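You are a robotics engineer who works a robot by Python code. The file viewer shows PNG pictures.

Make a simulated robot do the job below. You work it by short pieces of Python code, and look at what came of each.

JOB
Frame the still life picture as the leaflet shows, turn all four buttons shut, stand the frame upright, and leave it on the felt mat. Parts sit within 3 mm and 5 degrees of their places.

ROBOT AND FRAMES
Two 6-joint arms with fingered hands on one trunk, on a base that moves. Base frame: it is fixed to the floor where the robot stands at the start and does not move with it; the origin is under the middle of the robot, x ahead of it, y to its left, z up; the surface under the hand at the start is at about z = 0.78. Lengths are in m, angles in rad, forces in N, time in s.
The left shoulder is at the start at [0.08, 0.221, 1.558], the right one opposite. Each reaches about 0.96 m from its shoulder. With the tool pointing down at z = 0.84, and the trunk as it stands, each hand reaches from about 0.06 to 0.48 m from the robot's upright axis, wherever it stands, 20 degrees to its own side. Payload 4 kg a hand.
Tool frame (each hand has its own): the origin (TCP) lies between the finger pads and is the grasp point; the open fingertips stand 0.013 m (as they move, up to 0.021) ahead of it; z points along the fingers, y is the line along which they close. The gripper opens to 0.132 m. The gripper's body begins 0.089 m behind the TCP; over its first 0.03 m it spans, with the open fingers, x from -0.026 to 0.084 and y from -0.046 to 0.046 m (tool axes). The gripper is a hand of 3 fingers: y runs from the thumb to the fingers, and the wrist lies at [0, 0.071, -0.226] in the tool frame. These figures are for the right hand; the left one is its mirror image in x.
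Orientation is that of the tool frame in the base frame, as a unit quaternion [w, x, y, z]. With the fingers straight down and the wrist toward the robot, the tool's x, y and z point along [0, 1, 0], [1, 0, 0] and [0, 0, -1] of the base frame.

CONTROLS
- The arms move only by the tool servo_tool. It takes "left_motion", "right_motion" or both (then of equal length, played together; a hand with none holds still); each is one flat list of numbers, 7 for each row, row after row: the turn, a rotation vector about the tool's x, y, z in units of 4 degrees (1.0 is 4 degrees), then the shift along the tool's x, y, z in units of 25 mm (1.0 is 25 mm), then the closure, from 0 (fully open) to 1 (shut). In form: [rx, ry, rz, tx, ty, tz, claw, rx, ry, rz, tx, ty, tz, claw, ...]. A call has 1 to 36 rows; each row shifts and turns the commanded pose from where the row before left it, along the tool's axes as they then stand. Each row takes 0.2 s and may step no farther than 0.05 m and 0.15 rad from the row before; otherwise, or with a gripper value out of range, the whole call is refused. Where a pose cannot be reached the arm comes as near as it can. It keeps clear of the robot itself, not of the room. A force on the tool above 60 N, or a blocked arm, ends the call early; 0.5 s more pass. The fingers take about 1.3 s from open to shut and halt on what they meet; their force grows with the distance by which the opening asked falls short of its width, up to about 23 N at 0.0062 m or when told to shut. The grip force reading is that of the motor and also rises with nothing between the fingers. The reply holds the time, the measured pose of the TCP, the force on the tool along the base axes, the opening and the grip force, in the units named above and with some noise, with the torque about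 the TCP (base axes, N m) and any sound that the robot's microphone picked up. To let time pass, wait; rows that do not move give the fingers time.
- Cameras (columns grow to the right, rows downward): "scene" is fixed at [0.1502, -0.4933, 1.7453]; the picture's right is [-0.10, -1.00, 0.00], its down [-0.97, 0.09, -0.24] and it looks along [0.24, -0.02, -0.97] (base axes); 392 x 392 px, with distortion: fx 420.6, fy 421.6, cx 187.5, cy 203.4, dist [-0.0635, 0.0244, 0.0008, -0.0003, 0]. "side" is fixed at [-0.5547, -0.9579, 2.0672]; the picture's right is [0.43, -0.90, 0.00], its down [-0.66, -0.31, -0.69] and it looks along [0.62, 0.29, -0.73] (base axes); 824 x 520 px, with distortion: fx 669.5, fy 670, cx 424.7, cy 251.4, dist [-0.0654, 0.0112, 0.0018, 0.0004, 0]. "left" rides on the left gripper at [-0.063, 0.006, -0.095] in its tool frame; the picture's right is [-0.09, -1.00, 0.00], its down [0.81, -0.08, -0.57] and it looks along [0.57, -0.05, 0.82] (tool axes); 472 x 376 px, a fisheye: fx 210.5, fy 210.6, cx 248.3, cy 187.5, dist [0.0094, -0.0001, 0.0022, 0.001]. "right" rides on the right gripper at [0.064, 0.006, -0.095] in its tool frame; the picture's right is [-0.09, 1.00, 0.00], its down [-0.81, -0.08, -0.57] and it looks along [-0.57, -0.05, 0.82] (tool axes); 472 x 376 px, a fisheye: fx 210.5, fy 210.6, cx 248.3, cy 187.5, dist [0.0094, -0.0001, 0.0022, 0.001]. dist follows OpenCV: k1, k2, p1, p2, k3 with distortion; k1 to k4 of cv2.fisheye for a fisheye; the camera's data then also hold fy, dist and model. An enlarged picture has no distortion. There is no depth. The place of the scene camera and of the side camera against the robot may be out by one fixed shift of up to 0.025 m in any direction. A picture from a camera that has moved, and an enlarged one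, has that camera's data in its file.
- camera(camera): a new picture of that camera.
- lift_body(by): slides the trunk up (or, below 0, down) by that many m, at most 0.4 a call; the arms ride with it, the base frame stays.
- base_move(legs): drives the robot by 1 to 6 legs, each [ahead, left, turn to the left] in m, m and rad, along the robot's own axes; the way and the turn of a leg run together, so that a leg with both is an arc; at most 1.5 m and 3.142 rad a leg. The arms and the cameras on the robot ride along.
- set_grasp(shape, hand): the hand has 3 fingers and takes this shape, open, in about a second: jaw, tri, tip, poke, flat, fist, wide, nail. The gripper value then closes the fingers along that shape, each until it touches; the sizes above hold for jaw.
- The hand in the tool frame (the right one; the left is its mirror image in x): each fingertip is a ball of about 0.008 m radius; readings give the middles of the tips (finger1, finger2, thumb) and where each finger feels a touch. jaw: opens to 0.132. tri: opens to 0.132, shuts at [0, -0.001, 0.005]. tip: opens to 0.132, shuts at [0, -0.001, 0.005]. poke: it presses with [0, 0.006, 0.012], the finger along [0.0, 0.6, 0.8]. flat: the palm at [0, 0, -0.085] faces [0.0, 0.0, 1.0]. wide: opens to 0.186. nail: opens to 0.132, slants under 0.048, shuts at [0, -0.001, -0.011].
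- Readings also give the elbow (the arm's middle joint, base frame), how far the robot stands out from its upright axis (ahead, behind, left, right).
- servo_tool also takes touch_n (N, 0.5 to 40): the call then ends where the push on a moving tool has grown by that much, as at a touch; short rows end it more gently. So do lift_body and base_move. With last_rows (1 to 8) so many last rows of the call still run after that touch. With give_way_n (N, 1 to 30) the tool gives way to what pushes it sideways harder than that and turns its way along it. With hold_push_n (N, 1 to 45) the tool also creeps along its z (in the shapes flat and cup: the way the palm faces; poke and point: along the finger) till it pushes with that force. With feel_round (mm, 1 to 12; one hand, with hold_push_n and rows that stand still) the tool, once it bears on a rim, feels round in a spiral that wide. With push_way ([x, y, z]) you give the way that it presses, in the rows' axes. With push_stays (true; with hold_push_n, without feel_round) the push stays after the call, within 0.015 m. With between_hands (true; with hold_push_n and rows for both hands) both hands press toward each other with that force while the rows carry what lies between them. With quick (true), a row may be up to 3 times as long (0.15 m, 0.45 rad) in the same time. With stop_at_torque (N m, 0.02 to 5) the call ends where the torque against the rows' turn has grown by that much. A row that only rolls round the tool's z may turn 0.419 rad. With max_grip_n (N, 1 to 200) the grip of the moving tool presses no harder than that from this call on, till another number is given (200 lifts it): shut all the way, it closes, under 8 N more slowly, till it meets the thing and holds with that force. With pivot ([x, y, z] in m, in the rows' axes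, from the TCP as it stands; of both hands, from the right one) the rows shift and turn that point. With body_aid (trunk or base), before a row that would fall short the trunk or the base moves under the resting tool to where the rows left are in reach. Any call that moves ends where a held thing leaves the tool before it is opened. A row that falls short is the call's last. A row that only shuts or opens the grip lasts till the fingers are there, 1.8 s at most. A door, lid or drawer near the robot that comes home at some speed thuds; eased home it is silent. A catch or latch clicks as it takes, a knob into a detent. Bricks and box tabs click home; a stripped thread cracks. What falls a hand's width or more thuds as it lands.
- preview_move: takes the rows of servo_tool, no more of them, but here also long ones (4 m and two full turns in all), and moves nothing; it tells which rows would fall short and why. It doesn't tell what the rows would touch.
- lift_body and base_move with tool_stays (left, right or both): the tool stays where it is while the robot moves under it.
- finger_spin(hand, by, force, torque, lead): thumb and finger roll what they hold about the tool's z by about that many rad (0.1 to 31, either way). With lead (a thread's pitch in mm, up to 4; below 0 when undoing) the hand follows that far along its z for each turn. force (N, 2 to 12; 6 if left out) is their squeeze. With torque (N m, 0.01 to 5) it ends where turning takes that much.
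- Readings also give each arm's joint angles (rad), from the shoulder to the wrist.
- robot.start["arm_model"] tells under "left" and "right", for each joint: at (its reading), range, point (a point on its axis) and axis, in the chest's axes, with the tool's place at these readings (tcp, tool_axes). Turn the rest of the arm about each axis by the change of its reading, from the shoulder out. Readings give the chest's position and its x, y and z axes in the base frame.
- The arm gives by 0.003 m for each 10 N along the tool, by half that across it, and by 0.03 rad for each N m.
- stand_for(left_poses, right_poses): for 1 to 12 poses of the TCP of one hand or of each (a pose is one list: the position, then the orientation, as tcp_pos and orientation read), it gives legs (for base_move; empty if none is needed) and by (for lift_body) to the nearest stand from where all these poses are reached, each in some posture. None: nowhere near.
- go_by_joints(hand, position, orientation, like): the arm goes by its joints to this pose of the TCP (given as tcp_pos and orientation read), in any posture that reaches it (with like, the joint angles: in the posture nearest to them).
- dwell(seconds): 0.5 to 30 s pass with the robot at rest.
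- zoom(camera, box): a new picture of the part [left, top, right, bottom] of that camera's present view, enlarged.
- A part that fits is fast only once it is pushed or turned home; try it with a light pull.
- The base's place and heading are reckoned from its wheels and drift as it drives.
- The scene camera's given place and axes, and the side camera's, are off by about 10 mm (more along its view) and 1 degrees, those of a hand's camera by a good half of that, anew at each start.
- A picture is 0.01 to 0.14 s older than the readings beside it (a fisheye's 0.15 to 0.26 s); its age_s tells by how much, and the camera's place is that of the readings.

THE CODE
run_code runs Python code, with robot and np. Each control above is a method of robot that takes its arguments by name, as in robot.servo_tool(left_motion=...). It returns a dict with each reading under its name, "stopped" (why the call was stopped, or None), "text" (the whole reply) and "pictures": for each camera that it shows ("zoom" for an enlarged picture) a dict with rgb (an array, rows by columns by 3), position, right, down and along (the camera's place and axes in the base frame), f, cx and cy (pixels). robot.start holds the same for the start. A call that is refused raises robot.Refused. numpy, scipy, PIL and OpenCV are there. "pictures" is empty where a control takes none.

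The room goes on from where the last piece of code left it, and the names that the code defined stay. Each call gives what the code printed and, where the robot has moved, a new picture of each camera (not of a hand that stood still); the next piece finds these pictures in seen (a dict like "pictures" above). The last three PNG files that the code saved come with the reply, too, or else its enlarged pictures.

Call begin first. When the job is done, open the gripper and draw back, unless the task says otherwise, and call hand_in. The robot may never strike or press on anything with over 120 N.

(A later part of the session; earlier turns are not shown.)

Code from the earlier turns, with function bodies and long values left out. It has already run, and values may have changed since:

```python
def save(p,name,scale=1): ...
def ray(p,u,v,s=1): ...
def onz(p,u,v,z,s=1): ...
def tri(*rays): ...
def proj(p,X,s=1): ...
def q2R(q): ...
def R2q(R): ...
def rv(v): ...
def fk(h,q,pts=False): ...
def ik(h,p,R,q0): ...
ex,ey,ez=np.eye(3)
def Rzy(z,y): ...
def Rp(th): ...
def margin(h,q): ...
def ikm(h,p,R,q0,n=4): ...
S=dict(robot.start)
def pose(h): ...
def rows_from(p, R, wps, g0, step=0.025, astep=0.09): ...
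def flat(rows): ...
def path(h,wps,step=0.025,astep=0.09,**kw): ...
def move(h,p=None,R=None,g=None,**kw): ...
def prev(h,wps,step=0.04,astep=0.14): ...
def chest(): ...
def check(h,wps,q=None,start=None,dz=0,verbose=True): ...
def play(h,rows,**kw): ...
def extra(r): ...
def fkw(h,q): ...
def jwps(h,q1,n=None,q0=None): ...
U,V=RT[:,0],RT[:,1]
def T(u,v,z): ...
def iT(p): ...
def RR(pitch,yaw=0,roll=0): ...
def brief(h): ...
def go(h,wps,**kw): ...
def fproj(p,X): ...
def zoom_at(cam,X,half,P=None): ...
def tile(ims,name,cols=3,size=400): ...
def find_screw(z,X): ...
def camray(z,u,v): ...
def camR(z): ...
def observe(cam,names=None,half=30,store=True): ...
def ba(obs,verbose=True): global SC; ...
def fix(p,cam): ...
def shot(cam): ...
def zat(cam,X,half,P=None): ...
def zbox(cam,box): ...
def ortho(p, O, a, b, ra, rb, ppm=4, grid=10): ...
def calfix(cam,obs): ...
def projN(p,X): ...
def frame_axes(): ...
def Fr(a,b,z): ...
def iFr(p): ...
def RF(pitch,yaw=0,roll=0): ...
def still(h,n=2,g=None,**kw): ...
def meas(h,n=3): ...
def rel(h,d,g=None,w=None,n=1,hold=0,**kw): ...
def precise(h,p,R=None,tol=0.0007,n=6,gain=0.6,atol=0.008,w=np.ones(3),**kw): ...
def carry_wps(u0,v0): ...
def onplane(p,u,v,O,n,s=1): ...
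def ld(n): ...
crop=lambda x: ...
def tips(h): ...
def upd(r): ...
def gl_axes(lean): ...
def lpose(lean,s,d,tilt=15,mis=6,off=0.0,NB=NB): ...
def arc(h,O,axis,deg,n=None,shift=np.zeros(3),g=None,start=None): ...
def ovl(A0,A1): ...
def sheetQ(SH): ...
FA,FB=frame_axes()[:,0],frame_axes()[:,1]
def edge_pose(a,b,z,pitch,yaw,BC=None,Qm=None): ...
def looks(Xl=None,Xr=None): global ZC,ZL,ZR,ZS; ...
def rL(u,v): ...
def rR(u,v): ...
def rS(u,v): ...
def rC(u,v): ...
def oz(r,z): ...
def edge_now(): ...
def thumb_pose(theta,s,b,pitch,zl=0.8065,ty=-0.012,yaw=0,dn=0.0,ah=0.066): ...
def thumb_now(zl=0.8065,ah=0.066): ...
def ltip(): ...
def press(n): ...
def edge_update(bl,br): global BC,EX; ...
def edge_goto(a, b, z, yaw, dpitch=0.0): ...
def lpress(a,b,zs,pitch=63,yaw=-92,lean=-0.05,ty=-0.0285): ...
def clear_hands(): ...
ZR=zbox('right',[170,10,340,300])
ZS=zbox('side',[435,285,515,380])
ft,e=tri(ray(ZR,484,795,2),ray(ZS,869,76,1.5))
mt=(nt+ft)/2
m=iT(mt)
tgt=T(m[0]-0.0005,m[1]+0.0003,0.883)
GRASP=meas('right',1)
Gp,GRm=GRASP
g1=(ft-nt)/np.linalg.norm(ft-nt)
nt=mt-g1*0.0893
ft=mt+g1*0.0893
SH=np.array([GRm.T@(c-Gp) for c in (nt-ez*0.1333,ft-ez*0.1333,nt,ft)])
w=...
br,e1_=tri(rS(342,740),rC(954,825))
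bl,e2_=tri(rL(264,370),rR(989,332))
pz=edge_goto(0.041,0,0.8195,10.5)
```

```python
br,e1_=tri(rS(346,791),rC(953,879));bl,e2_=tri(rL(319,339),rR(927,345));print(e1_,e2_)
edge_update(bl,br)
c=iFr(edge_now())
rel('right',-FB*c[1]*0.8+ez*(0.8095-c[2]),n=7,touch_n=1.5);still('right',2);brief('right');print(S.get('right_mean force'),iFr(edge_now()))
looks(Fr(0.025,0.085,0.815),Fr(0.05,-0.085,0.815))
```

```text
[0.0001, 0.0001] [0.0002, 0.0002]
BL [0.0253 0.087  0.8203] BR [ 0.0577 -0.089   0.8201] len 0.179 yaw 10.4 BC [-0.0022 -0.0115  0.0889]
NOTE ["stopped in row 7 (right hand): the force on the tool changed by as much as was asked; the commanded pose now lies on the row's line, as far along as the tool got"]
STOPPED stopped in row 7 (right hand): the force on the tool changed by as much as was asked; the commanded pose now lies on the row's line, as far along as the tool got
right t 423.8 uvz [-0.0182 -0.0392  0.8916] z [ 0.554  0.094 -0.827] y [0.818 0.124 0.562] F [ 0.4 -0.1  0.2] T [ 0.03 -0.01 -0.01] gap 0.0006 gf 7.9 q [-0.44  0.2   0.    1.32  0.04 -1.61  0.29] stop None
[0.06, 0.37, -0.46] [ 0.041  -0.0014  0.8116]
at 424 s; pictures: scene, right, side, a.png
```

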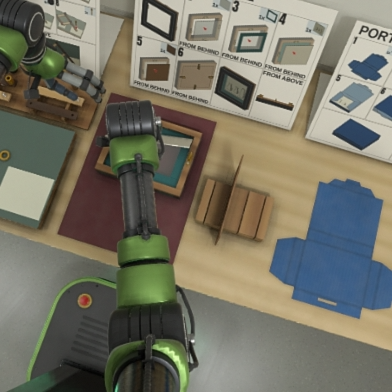

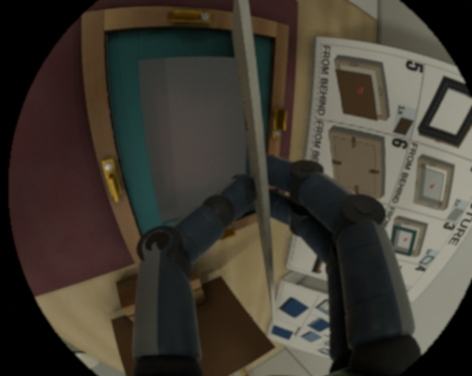

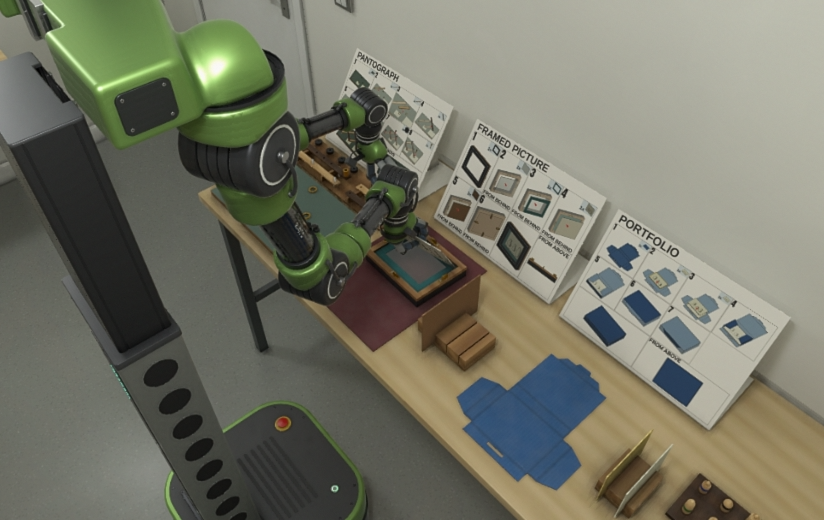

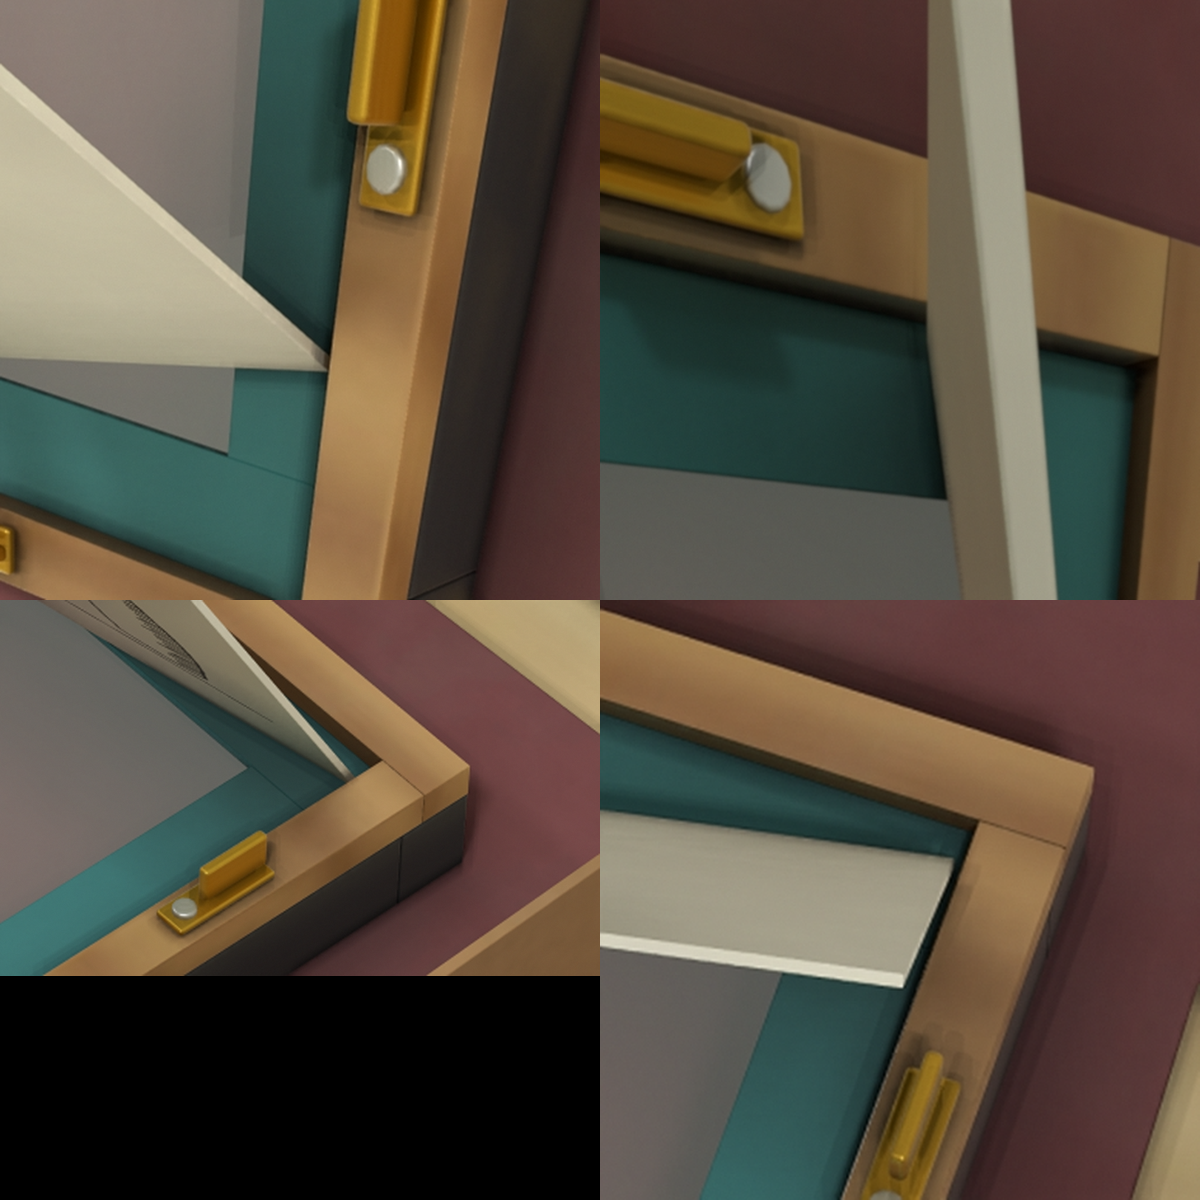

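```python
zc=iFr(edge_now())[2]
pz=edge_goto(0.060,0.0003,zc-0.0003,0,dpitch=-2)
move('right',*pz,step=0.003,astep=0.025,touch_n=3.0);still('right',2);brief('right');tips('right');print(S.get('right_mean force'),iFr(edge_now()))
looks(Fr(0.055,0.085,0.812),Fr(0.055,-0.085,0.812))
```

```text
right t 426.3 uvz [-0.0028 -0.029   0.8884] z [ 0.589  0.003 -0.808] y [ 0.808 -0.023  0.588] F [-1.6 -0.4  1.4] T [-0.    0.01  0.01] gap 0.0008 gf 8.6 q [-0.47  0.25  0.    1.25  0.05 -1.54  0.49] stop None
   gap 0.0008 gf 8.6 tips [[0.0119, 0.006, 0.0047], [-0.0125, 0.0068, 0.0055], [0.0004, -0.0089, 0.003]] touch [[0.0109, -0.0002, 0.0035], [-0.0124, 0.0001, 0.0046], [0.0003, -0.0019, 0.0037]] t 426.3
[-0.75, -0.58, 1.18] [0.0592 0.0026 0.8097]
at 426 s; pictures: scene, right, side, a.png
```

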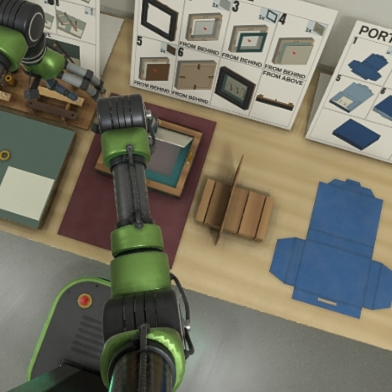

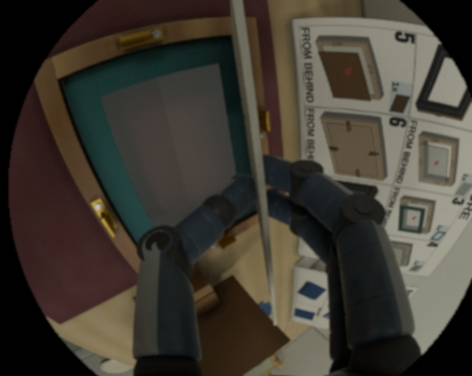

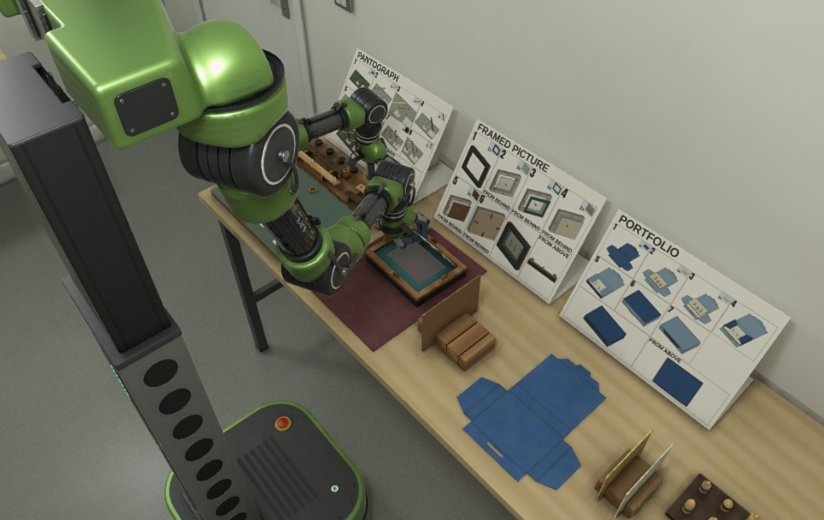

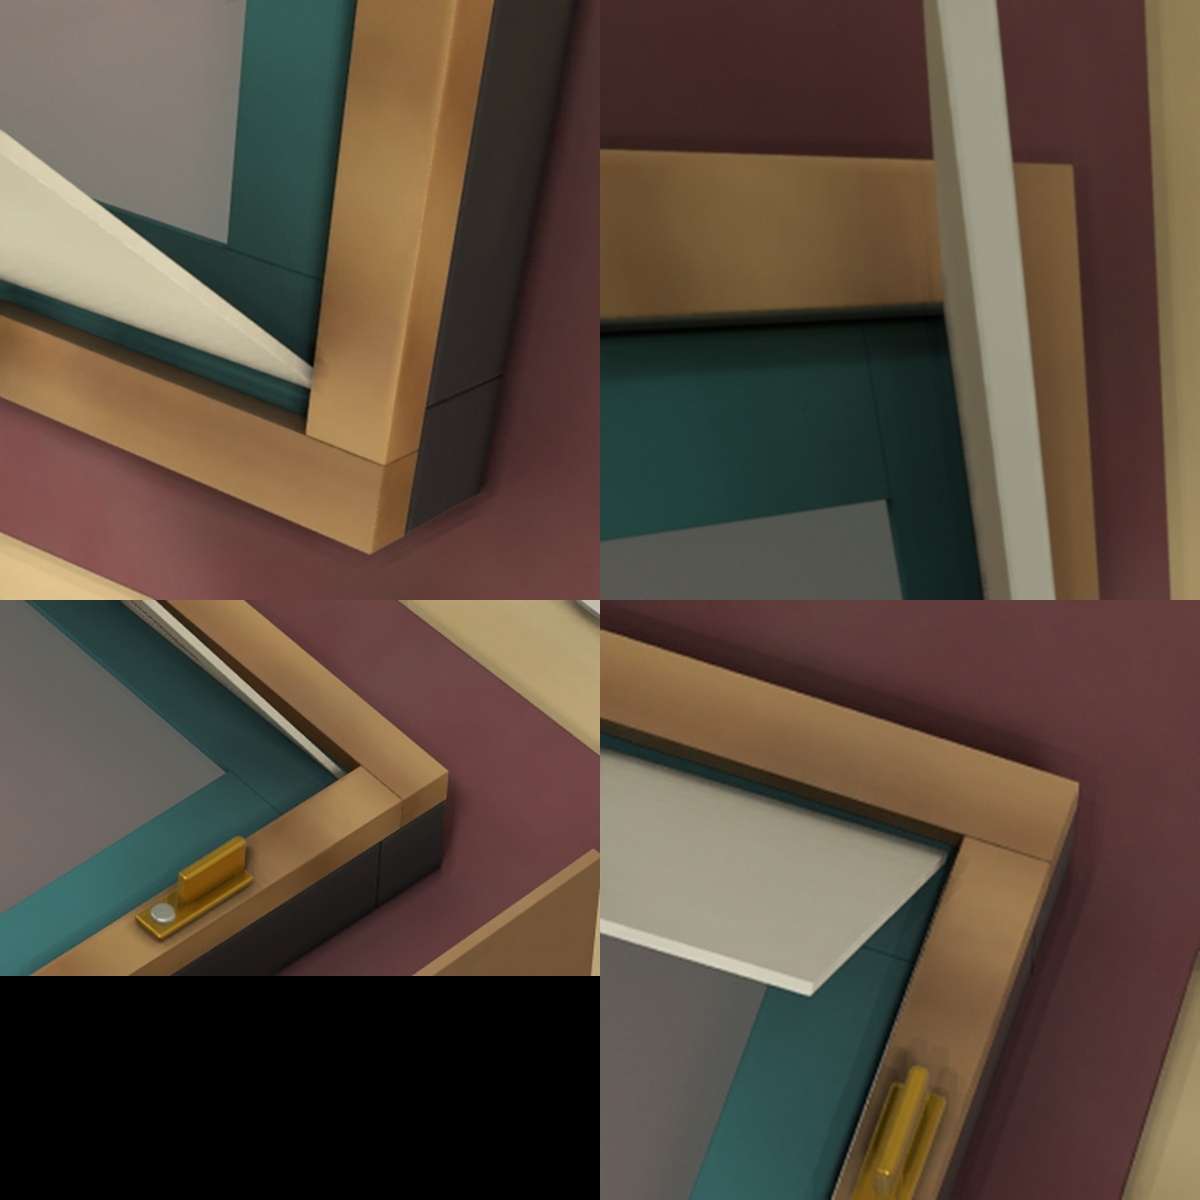

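```python
cur=edge_now()
path('right',arc('right',cur,FB,-4,n=5,shift=FA*0.005+ez*0.0008-FB*0.0012),touch_n=2.0);still('right',2);brief('right');print(S.get('right_mean force'),iFr(edge_now()))
ZL0=0.811;thumb_now(ZL0)
still('right',1,g=0.94);still('right',2);tips('right');thumb_now(ZL0)
go('right',[thumb_pose(53,0.105,0.010,51,ZL0)+(None,),thumb_pose(50,0.122,0.022,51,ZL0)+(None,),thumb_pose(44,0.1215,0.022,49,ZL0)+(None,),thumb_pose(38,0.120,0.022,47,ZL0)+(None,)],step=0.004,astep=0.03);still('right',2);tips('right');thumb_now(ZL0)
looks(Fr(0.055,0.085,0.812),Fr(0.055,-0.085,0.812))
```

```text
NOTE ["stopped in row 5 (right hand): the force on the tool changed by as much as was asked; the commanded pose now lies on the row's line, as far along as the tool got"]
STOPPED stopped in row 5 (right hand): the force on the tool changed by as much as was asked; the commanded pose now lies on the row's line, as far along as the tool got
right t 428.5 uvz [-0.0014 -0.0298  0.8879] z [ 0.629 -0.    -0.777] y [ 0.777 -0.022  0.629] F [-1.4 -1.6  0.4] T [ 0.02 -0.04  0.04] gap 0.0008 gf 7.9 q [-0.48  0.22  0.    1.27  0.02 -1.49  0.5 ] stop None
[-1.05, -0.93, 1.31] [0.0645 0.0015 0.8115]
thumb [0.0136 0.0021 0.8801] theta 58.0 s 0.0863
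   gap 0.0062 gf 0.1 tips [[0.0114, 0.0092, 0.0045], [-0.0118, 0.0107, 0.005], [0.0002, -0.0119, 0.0035]] touch None t 430.0
thumb [0.0108 0.0035 0.8773] theta 55.4 s 0.0859
right t 434.7 uvz [-0.0469 -0.0108  0.8904] z [ 0.685 -0.014 -0.729] y [ 0.729 -0.015  0.685] F [0.6 0.5 0.6] T [-0.   -0.02 -0.02] gap 0.0062 gf 0.1 q [-0.6   0.11  0.    1.4  -0.03 -1.46  0.63] stop None
   gap 0.0062 gf 0.0 tips [[0.0114, 0.0092, 0.0045], [-0.0118, 0.0107, 0.005], [0.0002, -0.0119, 0.0035]] touch None t 435.1
thumb [-0.0345  0.0215  0.8797] theta 38.0 s 0.1215
at 435 s; pictures: scene, right, side, a.png
```

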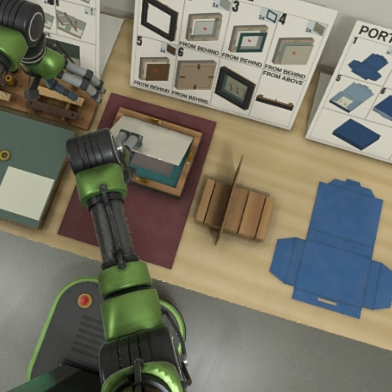

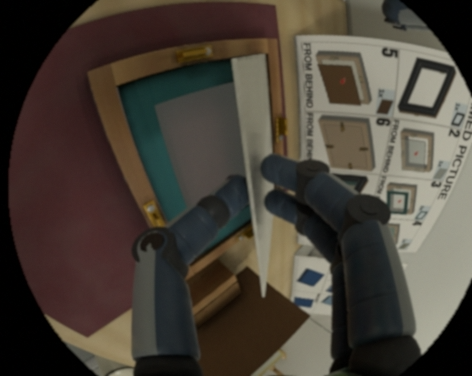

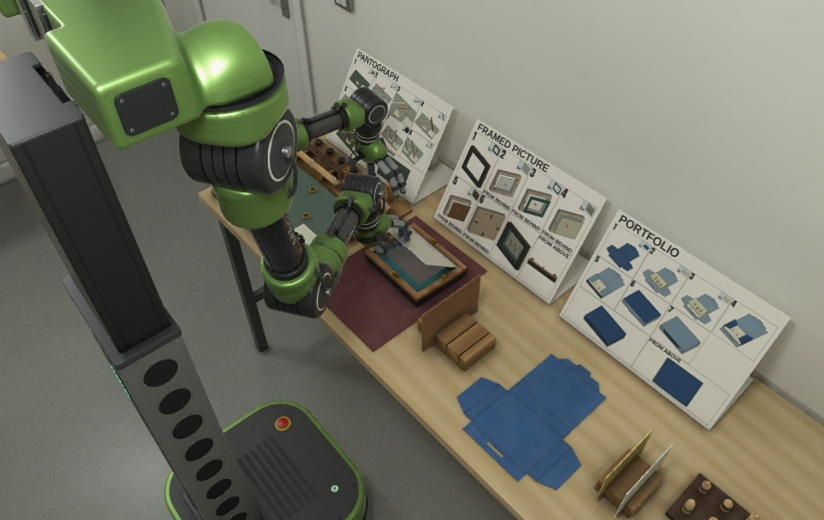

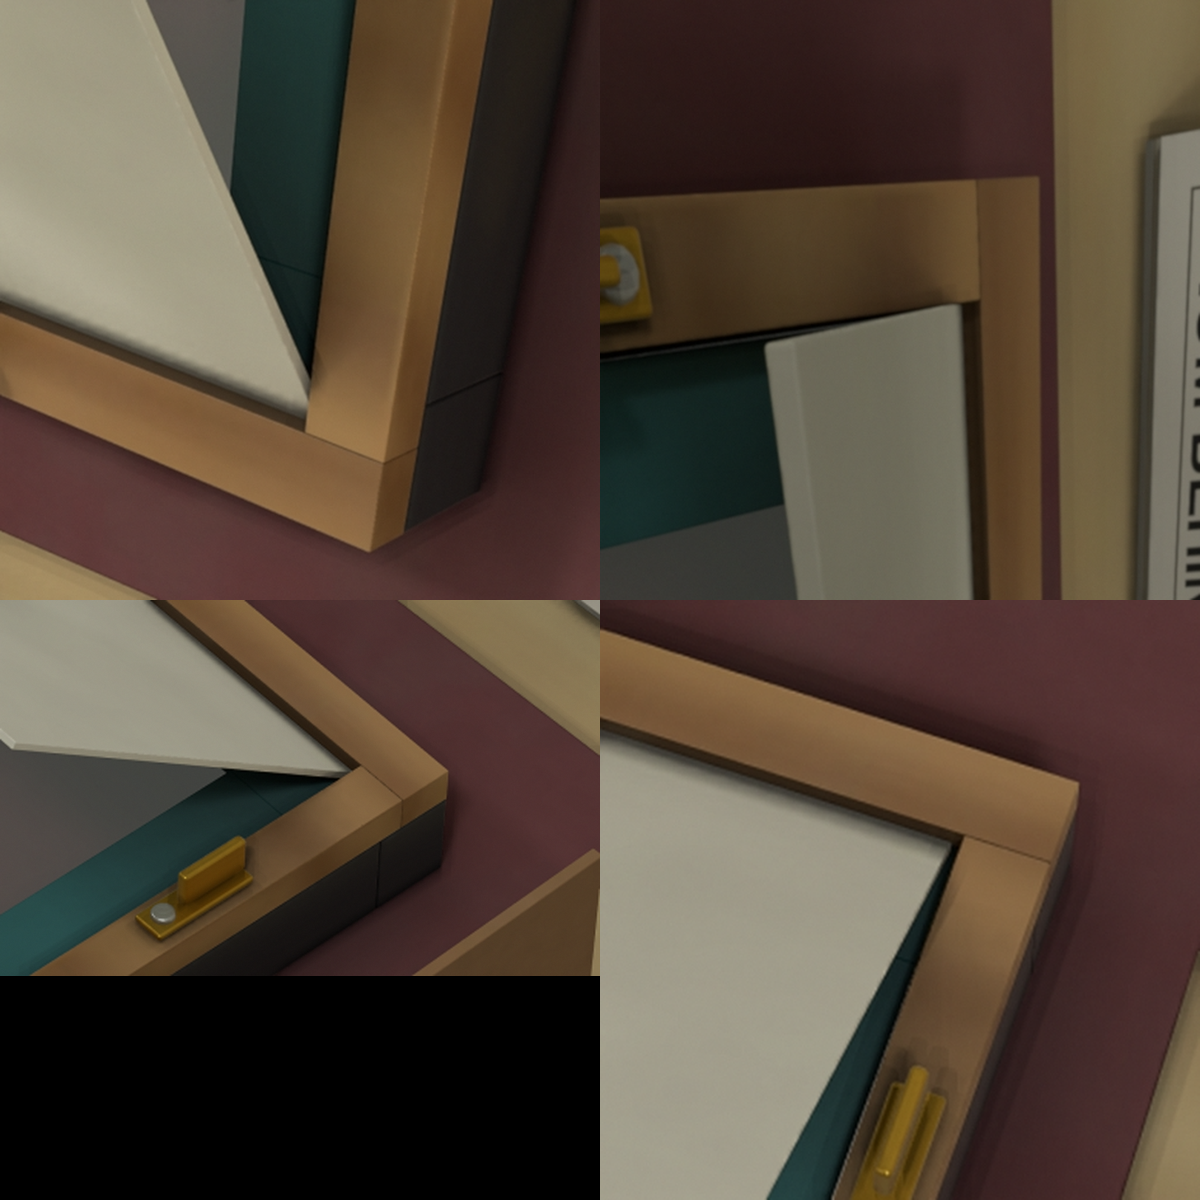

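```python
w=[thumb_pose(th,np.interp(th,[14,26,38],[0.118,0.1195,0.1215]),0.0215,np.interp(th,[17,48],[42,50]),ZL0)+(None,) for th in np.linspace(36,15.5,11)]
go('right',w,step=0.005,astep=0.03);still('right',2);thumb_now(ZL0)
path('left',[lpress(0.048,0.11,0.875)+(0.7,),lpress(0.048,0.05,0.845)+(None,)],step=0.012)
precise('left',*lpress(0.048,0.05,0.832),tol=0.0015,atol=0.02,n=2);ltip()
p,R=pose('right');c=iFr(p+R@np.array(S['right_fingertips'][2]))
rel('right',FA*0.0025+ez*(0.8315-c[2]),n=3,hold=2,touch_n=2.0);thumb_now(ZL0)
rel('left',-ez*0.018,n=11,touch_n=1.5);still('left',3);ltip();tips('left');print(S.get('left_mean force'))
press(2.5)
z=zat('left',Fr(0.05,0.03,0.82),80);save(z,'b.png',1.6)
z=zat('scene',Fr(0,-0.03,0.82),50);save(z,'a.png',2.2)
```

```text
right t 437.7 uvz [-0.0635 -0.0107  0.8465] z [ 0.741 -0.013 -0.672] y [ 0.672 -0.011  0.741] F [ 0.4  0.2 -0.2] T [0.   0.02 0.04] gap 0.0062 gf 0.1 q [-0.65  0.07  0.    1.29 -0.09 -1.24  0.69] stop None
thumb [-0.0502  0.0212  0.8352] theta 15.6 s 0.1184
left t 443.6 uvz [ 0.0271 -0.006   0.8571] z [ 0.023 -0.454 -0.891] y [-0.067 -0.89   0.452] F [ 0.6 -0.6 -0.4] T [0.02 0.01 0.04] gap 0.0398 gf 0.0 q [-0.31  0.53  0.    0.74 -0.25 -1.28 -1.23] stop None
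left thumb [0.0472 0.0507 0.8404] surface 0.8324
thumb [-0.0481  0.0209  0.8318] theta 14.2 s 0.1157
NOTE ["stopped in row 8 (left hand): the force on the tool changed by as much as was asked; the commanded pose now lies on the row's line, as far along as the tool got"]
STOPPED stopped in row 8 (left hand): the force on the tool changed by as much as was asked; the commanded pose now lies on the row's line, as far along as the tool got
left thumb [0.0503 0.0487 0.8299] surface 0.8219
   gap 0.0396 gf 0.0 tips [[-0.0126, 0.0284, 0.0048], [0.0119, 0.0284, 0.0046], [-0.0002, -0.0287, 0.0042]] touch None t 448.1
[0.03, 0.25, 0.65]
press [0.27, 0.21, 2.02]
left thumb [0.0491 0.0483 0.8286] surface 0.8206
at 450 s; pictures: scene, right, left, side, b.png, a.png
```

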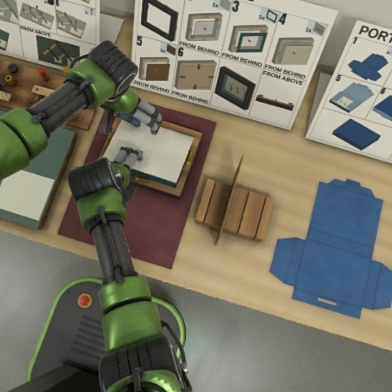

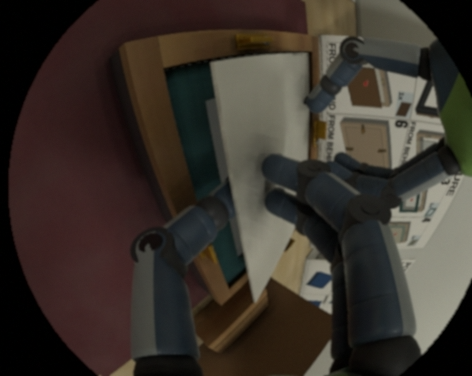

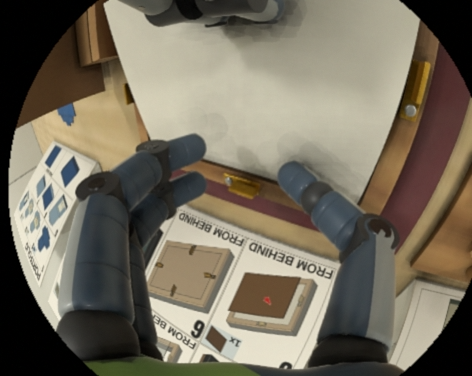

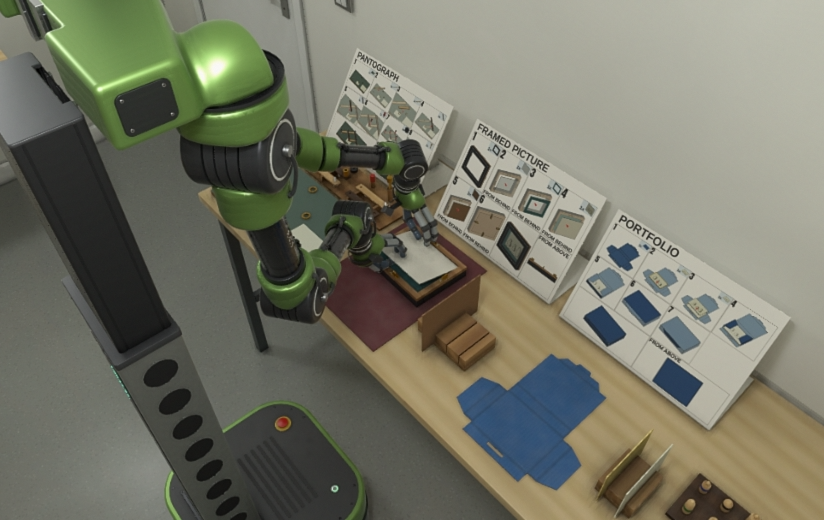

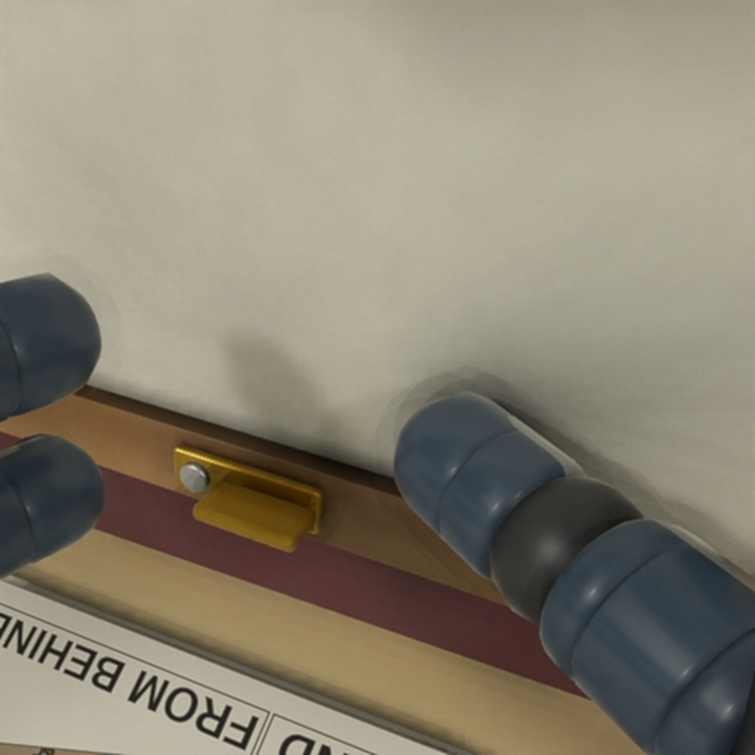

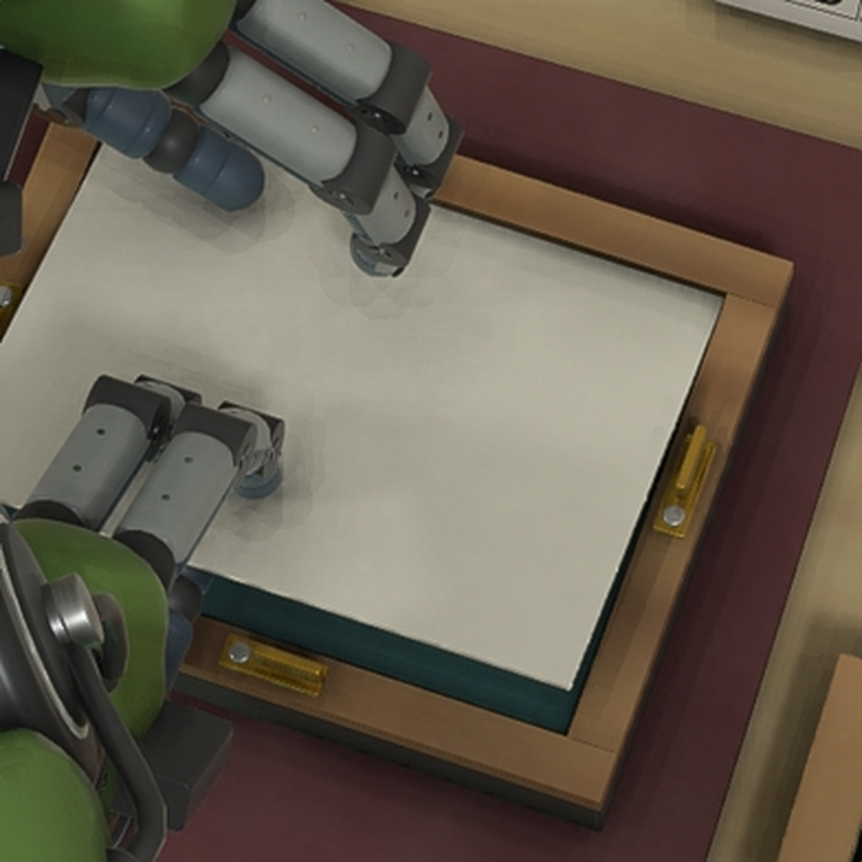

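```python
r=rel('right',-FA*0.031+ez*0.0005,n=22,hold=2)
print(r['text'][:1500] if isinstance(r,dict) and 'text' in r else r)
p=zat('side',Fr(0,0,0.815),70); save(p,'a1')
p=zat('scene',Fr(0,0,0.815),70); save(p,'a2')
```

```text
clock: 454.8
left_tcp_pos: [0.5517, -0.4471, 0.8404]
left_orientation: [0.23, 0.945, -0.229, -0.028]
left_contact_force: [0.4, 0.8, 3.1]
left_mean force: [-0.23, 0.17, 1.23]
left_still pressing with: 2.5
left_ft_torque: [0.07, 0.03, 0.04]
left_finger_gap: 0.0381
left_grasp_force: 0.1
left_shape: jaw
left_fingertips: [[-0.0126, 0.0284, 0.0048], [0.0119, 0.0284, 0.0046], [-0.0002, -0.0279, 0.0042]]
left_touch: [-, -, [-0.005, -0.0301, 0.0139]]
left_joint angles: [-0.314, 0.583, 0.0, 0.593, -0.255, -1.197, -1.208]
left_elbow: [0.3305, -0.2078, 1.2427]
right_tcp_pos: [0.4359, -0.401, 0.8437]
right_orientation: [0.341, 0.768, 0.495, 0.219]
right_contact_force: [1.5, -0.7, -0.3]
right_mean force: [0.25, -0.25, -0.21]
right_ft_torque: [-0.05, -0.03, -0.01]
right_finger_gap: 0.0074
right_grasp_force: 0.0
right_shape: jaw
right_fingertips: [[0.0117, 0.0102, 0.0051], [-0.0118, 0.0107, 0.005], [-0.0003, -0.0119, 0.0024]]
right_touch: [-, -, [-0.0005, -0.0036, -0.001]]
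right_joint angles: [-0.698, 0.002, 0.0, 1.353, -0.096, -1.25, 0.74]
right_elbow: [0.0154, -0.442, 1.1589]
right joints allow a turn about the tool's z of: [1.571, -4.189]
trunk travel left (down, up): [-0.786, 0.054]
robot x, y, heading: [-0.0076, -0.222, -0.407]
stands out: [0.651, 0.29, 0.311, 0.322]
chest position: [-0.0074, -0.2225, 1.533]
chest axes: [[0.9179, -0.3968, -0.0021], [0.3968, 0.9179, 0.0], [0.0019, -0.0008, 1.0]]
Traceback (most recent call last):
  File "code95", line 3, in <module>
    p=zat('side',Fr(0,0,0.815),70); save(p,'a1')
                                    ~~~~^^^^^^^^
  File "code1", line 7, in save
    im.save(name)
    ~~~~~~~^^^^^^
ValueError: unknown file extension:
at 455 s; pictures: scene, right, left, side, 794_zoom.png
```

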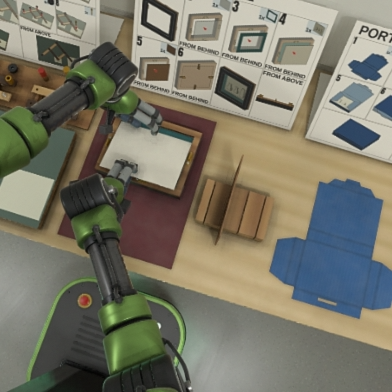

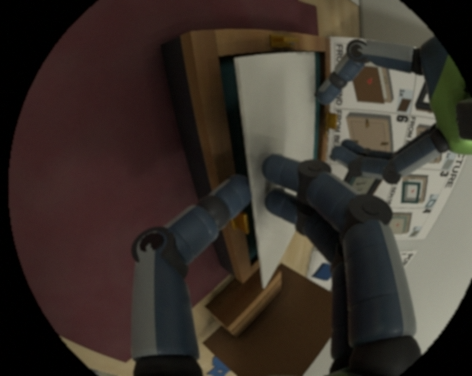

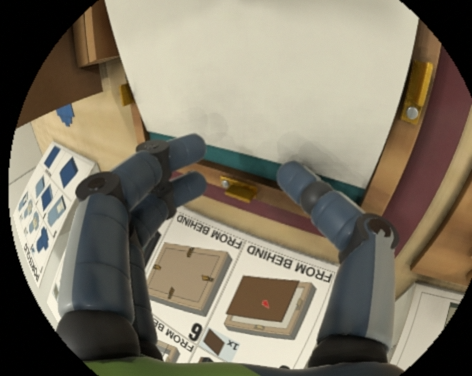

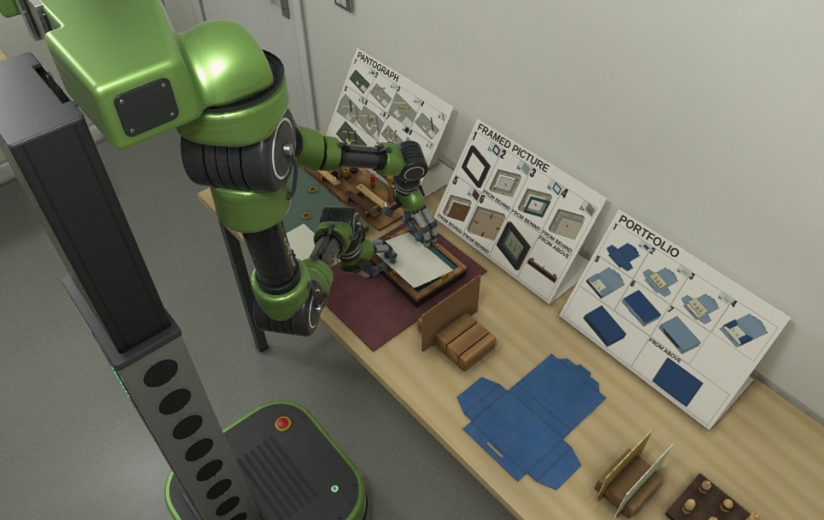

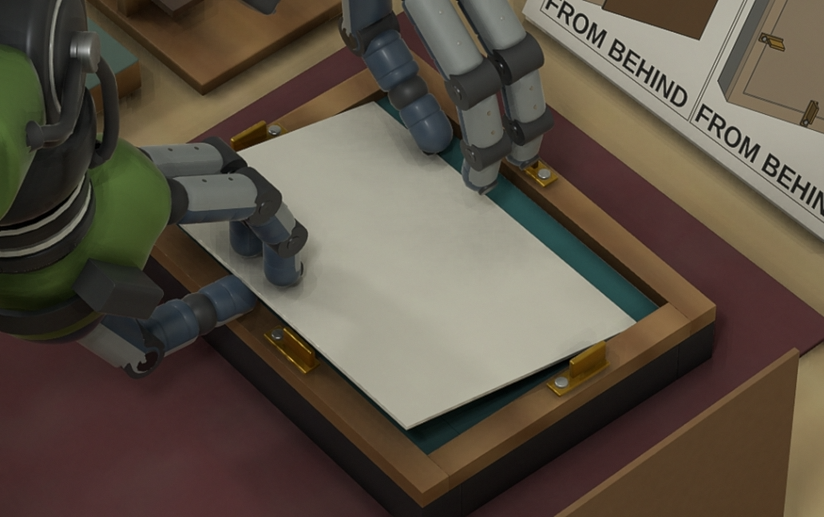

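```python
import inspect
for h in ['left','right']:
    print(h,[np.round(iFr(t),4) for t in tips(h)] if True else '')
p=zat('left',Fr(0.05,0.04,0.815),60); save(p,'a1.png')
p=zat('right',Fr(-0.07,0.02,0.825),60); save(p,'a2.png')
p=zat('scene',Fr(0,0,0.815),70); save(p,'a3.png')
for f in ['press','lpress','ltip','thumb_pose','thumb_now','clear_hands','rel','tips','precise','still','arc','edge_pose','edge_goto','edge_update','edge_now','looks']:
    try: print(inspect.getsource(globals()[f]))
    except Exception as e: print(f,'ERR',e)
```

```text
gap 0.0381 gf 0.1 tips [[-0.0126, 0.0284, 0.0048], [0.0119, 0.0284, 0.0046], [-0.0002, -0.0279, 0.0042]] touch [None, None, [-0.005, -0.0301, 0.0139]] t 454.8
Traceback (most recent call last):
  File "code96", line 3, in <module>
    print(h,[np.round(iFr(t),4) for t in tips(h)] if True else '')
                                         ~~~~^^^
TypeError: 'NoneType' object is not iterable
at 455 s; pictures: none, as the robot has not moved
```

```python
p=zat('left',Fr(0.05,0.04,0.815),60); save(p,'a1.png')
p=zat('right',Fr(-0.07,0.02,0.825),60); save(p,'a2.png')
p=zat('scene',Fr(0,0,0.815),70); save(p,'a3.png')
print(ltip()); print(thumb_now())
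```

```text
left thumb [0.0505 0.0484 0.8241] surface 0.8161
[0.0505 0.0484 0.8241]
thumb [-0.0818  0.0195  0.8333] theta 13.2 s 0.15
None
at 455 s; pictures: a1.png, a2.png, a3.png
```

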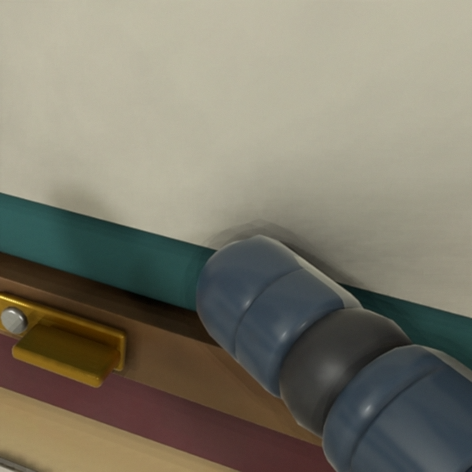

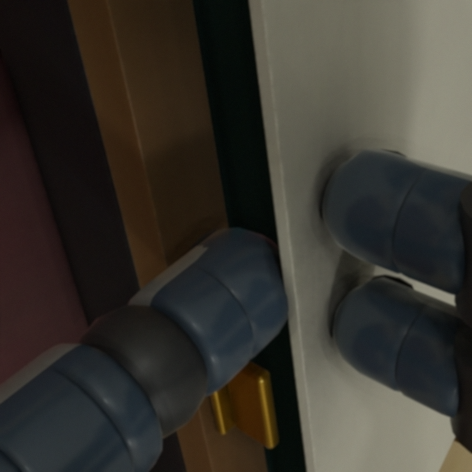

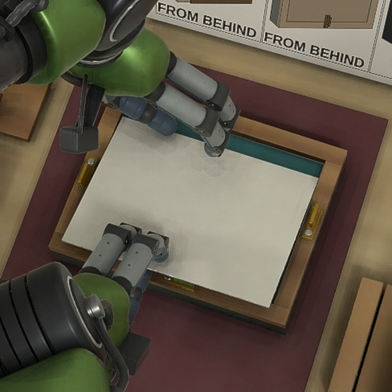

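```python
pS=zat('side',Fr(0,0,0.815),70); pC=zat('scene',Fr(0,0,0.815),62)
save(pS,'a1.png',1.5); save(pC,'a2.png',3)
print(pS['rgb'].shape,pC['rgb'].shape)
```

```text
(517, 824, 3) (392, 392, 3)
at 455 s; pictures: a1.png, a2.png
```

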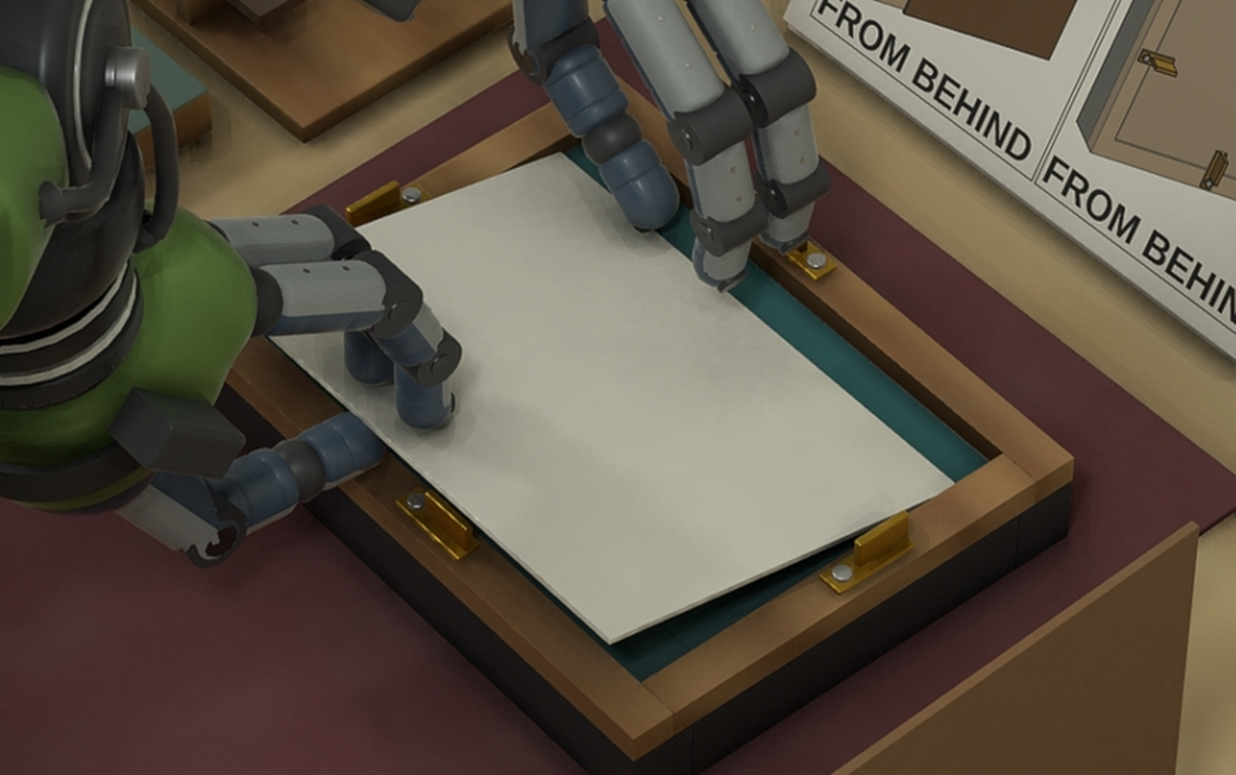

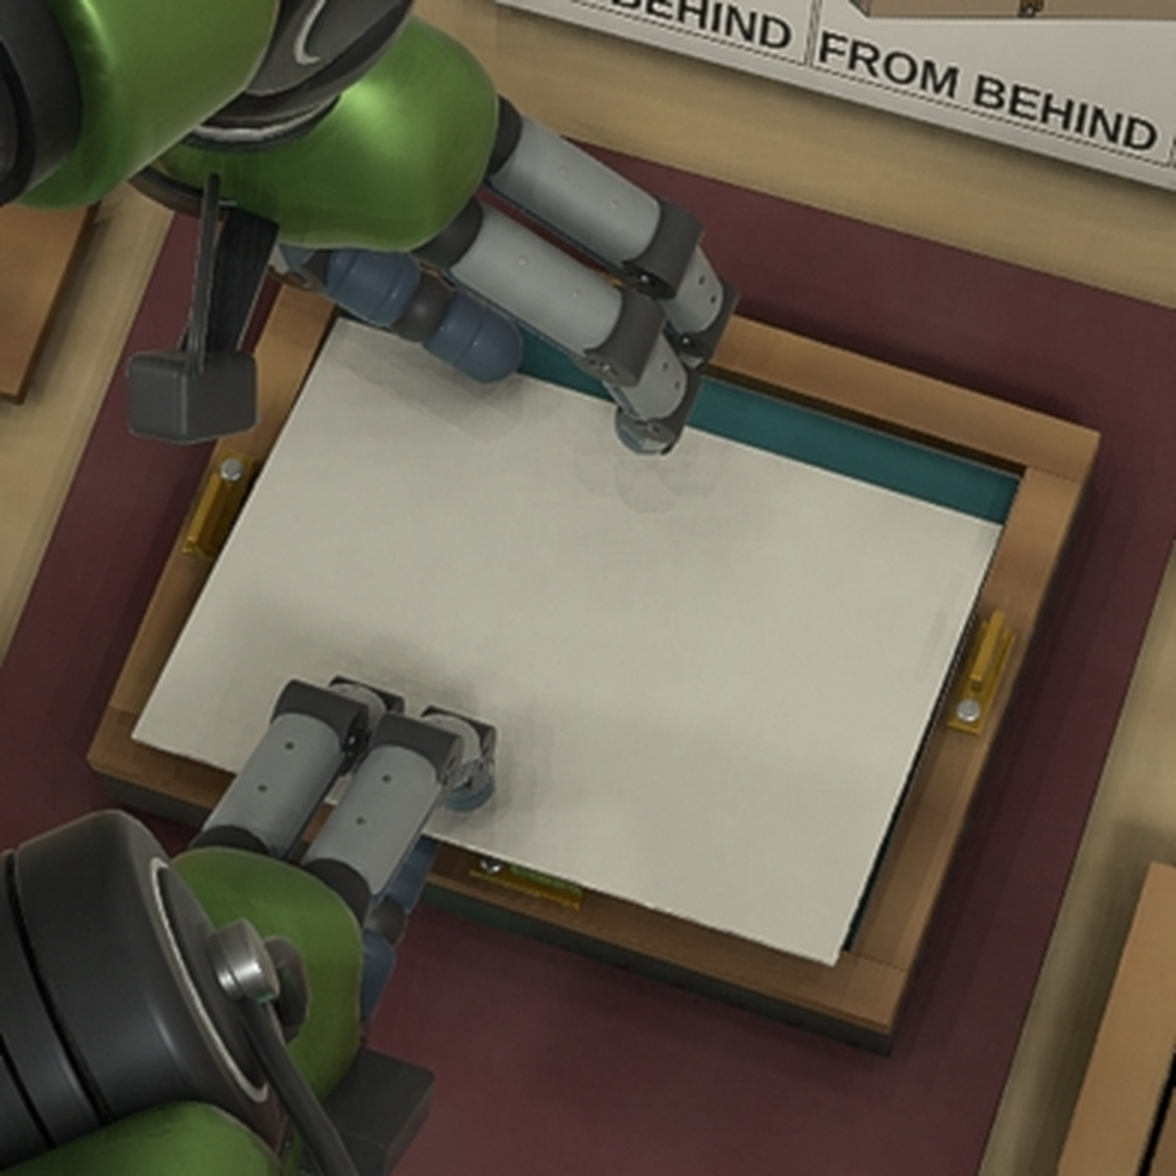

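```python
nr=tri(ray(pS,611,640,1.5),ray(pC,836,963,3)); print('NR',nr if not isinstance(nr,np.ndarray) else iFr(nr))
fr=tri(ray(pS,955,484,1.5),ray(pC,1001,524,3)); print('FR',iFr(fr))
print('FL side onz',iFr(onz(pS,562,152,0.8135,1.5)))
print('FR scene onz',iFr(onz(pC,1001,524,0.8135,3)))
print('NL scene onz',iFr(onz(pC,134,737,iFr(nr)[2],3)))
print('rec FR',iFr(onz(pC,1026,467,0.8165,3)),iFr(onz(pS,1003,453,0.8165,1.5)))
p,R=pose('right');print([iFr(p+R@np.array(t)) for t in S['right_fingertips']])
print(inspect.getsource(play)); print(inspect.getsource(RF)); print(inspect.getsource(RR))
```

```text
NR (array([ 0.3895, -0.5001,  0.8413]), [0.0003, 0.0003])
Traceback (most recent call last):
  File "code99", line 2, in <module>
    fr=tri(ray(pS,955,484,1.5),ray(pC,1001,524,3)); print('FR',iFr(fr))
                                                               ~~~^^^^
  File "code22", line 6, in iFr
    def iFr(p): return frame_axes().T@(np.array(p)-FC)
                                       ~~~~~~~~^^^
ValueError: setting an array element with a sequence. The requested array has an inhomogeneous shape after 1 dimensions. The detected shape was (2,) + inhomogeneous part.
at 455 s; pictures: none, as the robot has not moved
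```

```python
nr=tri(ray(pS,611,640,1.5),ray(pC,836,963,3))[0]; print('NR',iFr(nr))
fr=tri(ray(pS,955,484,1.5),ray(pC,1001,524,3))[0]; print('FR',iFr(fr))
print('FL side onz',iFr(onz(pS,562,152,0.8135,1.5)))
print('FR scene onz',iFr(onz(pC,1001,524,0.8135,3)))
print('NL scene onz',iFr(onz(pC,134,737,iFr(nr)[2],3)))
print('rec FR',iFr(onz(pC,1026,467,0.8165,3)),iFr(onz(pS,1003,453,0.8165,1.5)))
p,R=pose('right');print([iFr(p+R@np.array(t)) for t in S['right_fingertips']])
```

```text
NR [-0.0772 -0.0896  0.8413]
FR [ 0.0514 -0.0885  0.8143]
FL side onz [0.0504 0.09   0.8135]
FR scene onz [ 0.0517 -0.0884  0.8135]
NL scene onz [-0.0781  0.0891  0.8413]
rec FR [ 0.0671 -0.0898  0.8165] [ 0.0686 -0.0897  0.8165]
[array([-0.0649,  0.0315,  0.8478]), array([-0.0647,  0.008 ,  0.8483]), array([-0.0818,  0.0195,  0.8333])]
at 455 s; pictures: none, as the robot has not moved
```

```python
rel('left',ez*0.014,n=3); ltip()
r=rel('right',FA*0.018,n=9,hold=2,touch_n=2.5); brief('right'); print(S.get('right_mean force'))
p,R=pose('right');print([iFr(p+R@np.array(t)) for t in S['right_fingertips']])
pS=zat('side',Fr(0,0,0.815),70); pC=zat('scene',Fr(0,0,0.815),62); pR=zat('right',Fr(-0.06,0.02,0.825),60)
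save(pS,'a1.png',1.5); save(pC,'a2.png',3); save(pR,'a3.png',1.5)
```

```text
left thumb [0.0504 0.05   0.8395] surface 0.8315
right t 458.2 uvz [-0.0755 -0.0109  0.8444] z [ 0.742 -0.011 -0.67 ] y [ 0.67  -0.011  0.742] F [-0.   0.8 -0.4] T [0.03 0.   0.01] gap 0.0074 gf 0.1 q [-0.67  0.04  0.    1.31 -0.09 -1.24  0.71] stop None
[-0.28, 0.06, -0.19]
[array([-0.0466,  0.0331,  0.8478]), array([-0.0459,  0.0089,  0.849 ]), array([-0.063 ,  0.0204,  0.834 ])]
at 458 s; pictures: scene, right, left, side, a1.png, a2.png, a3.png
```

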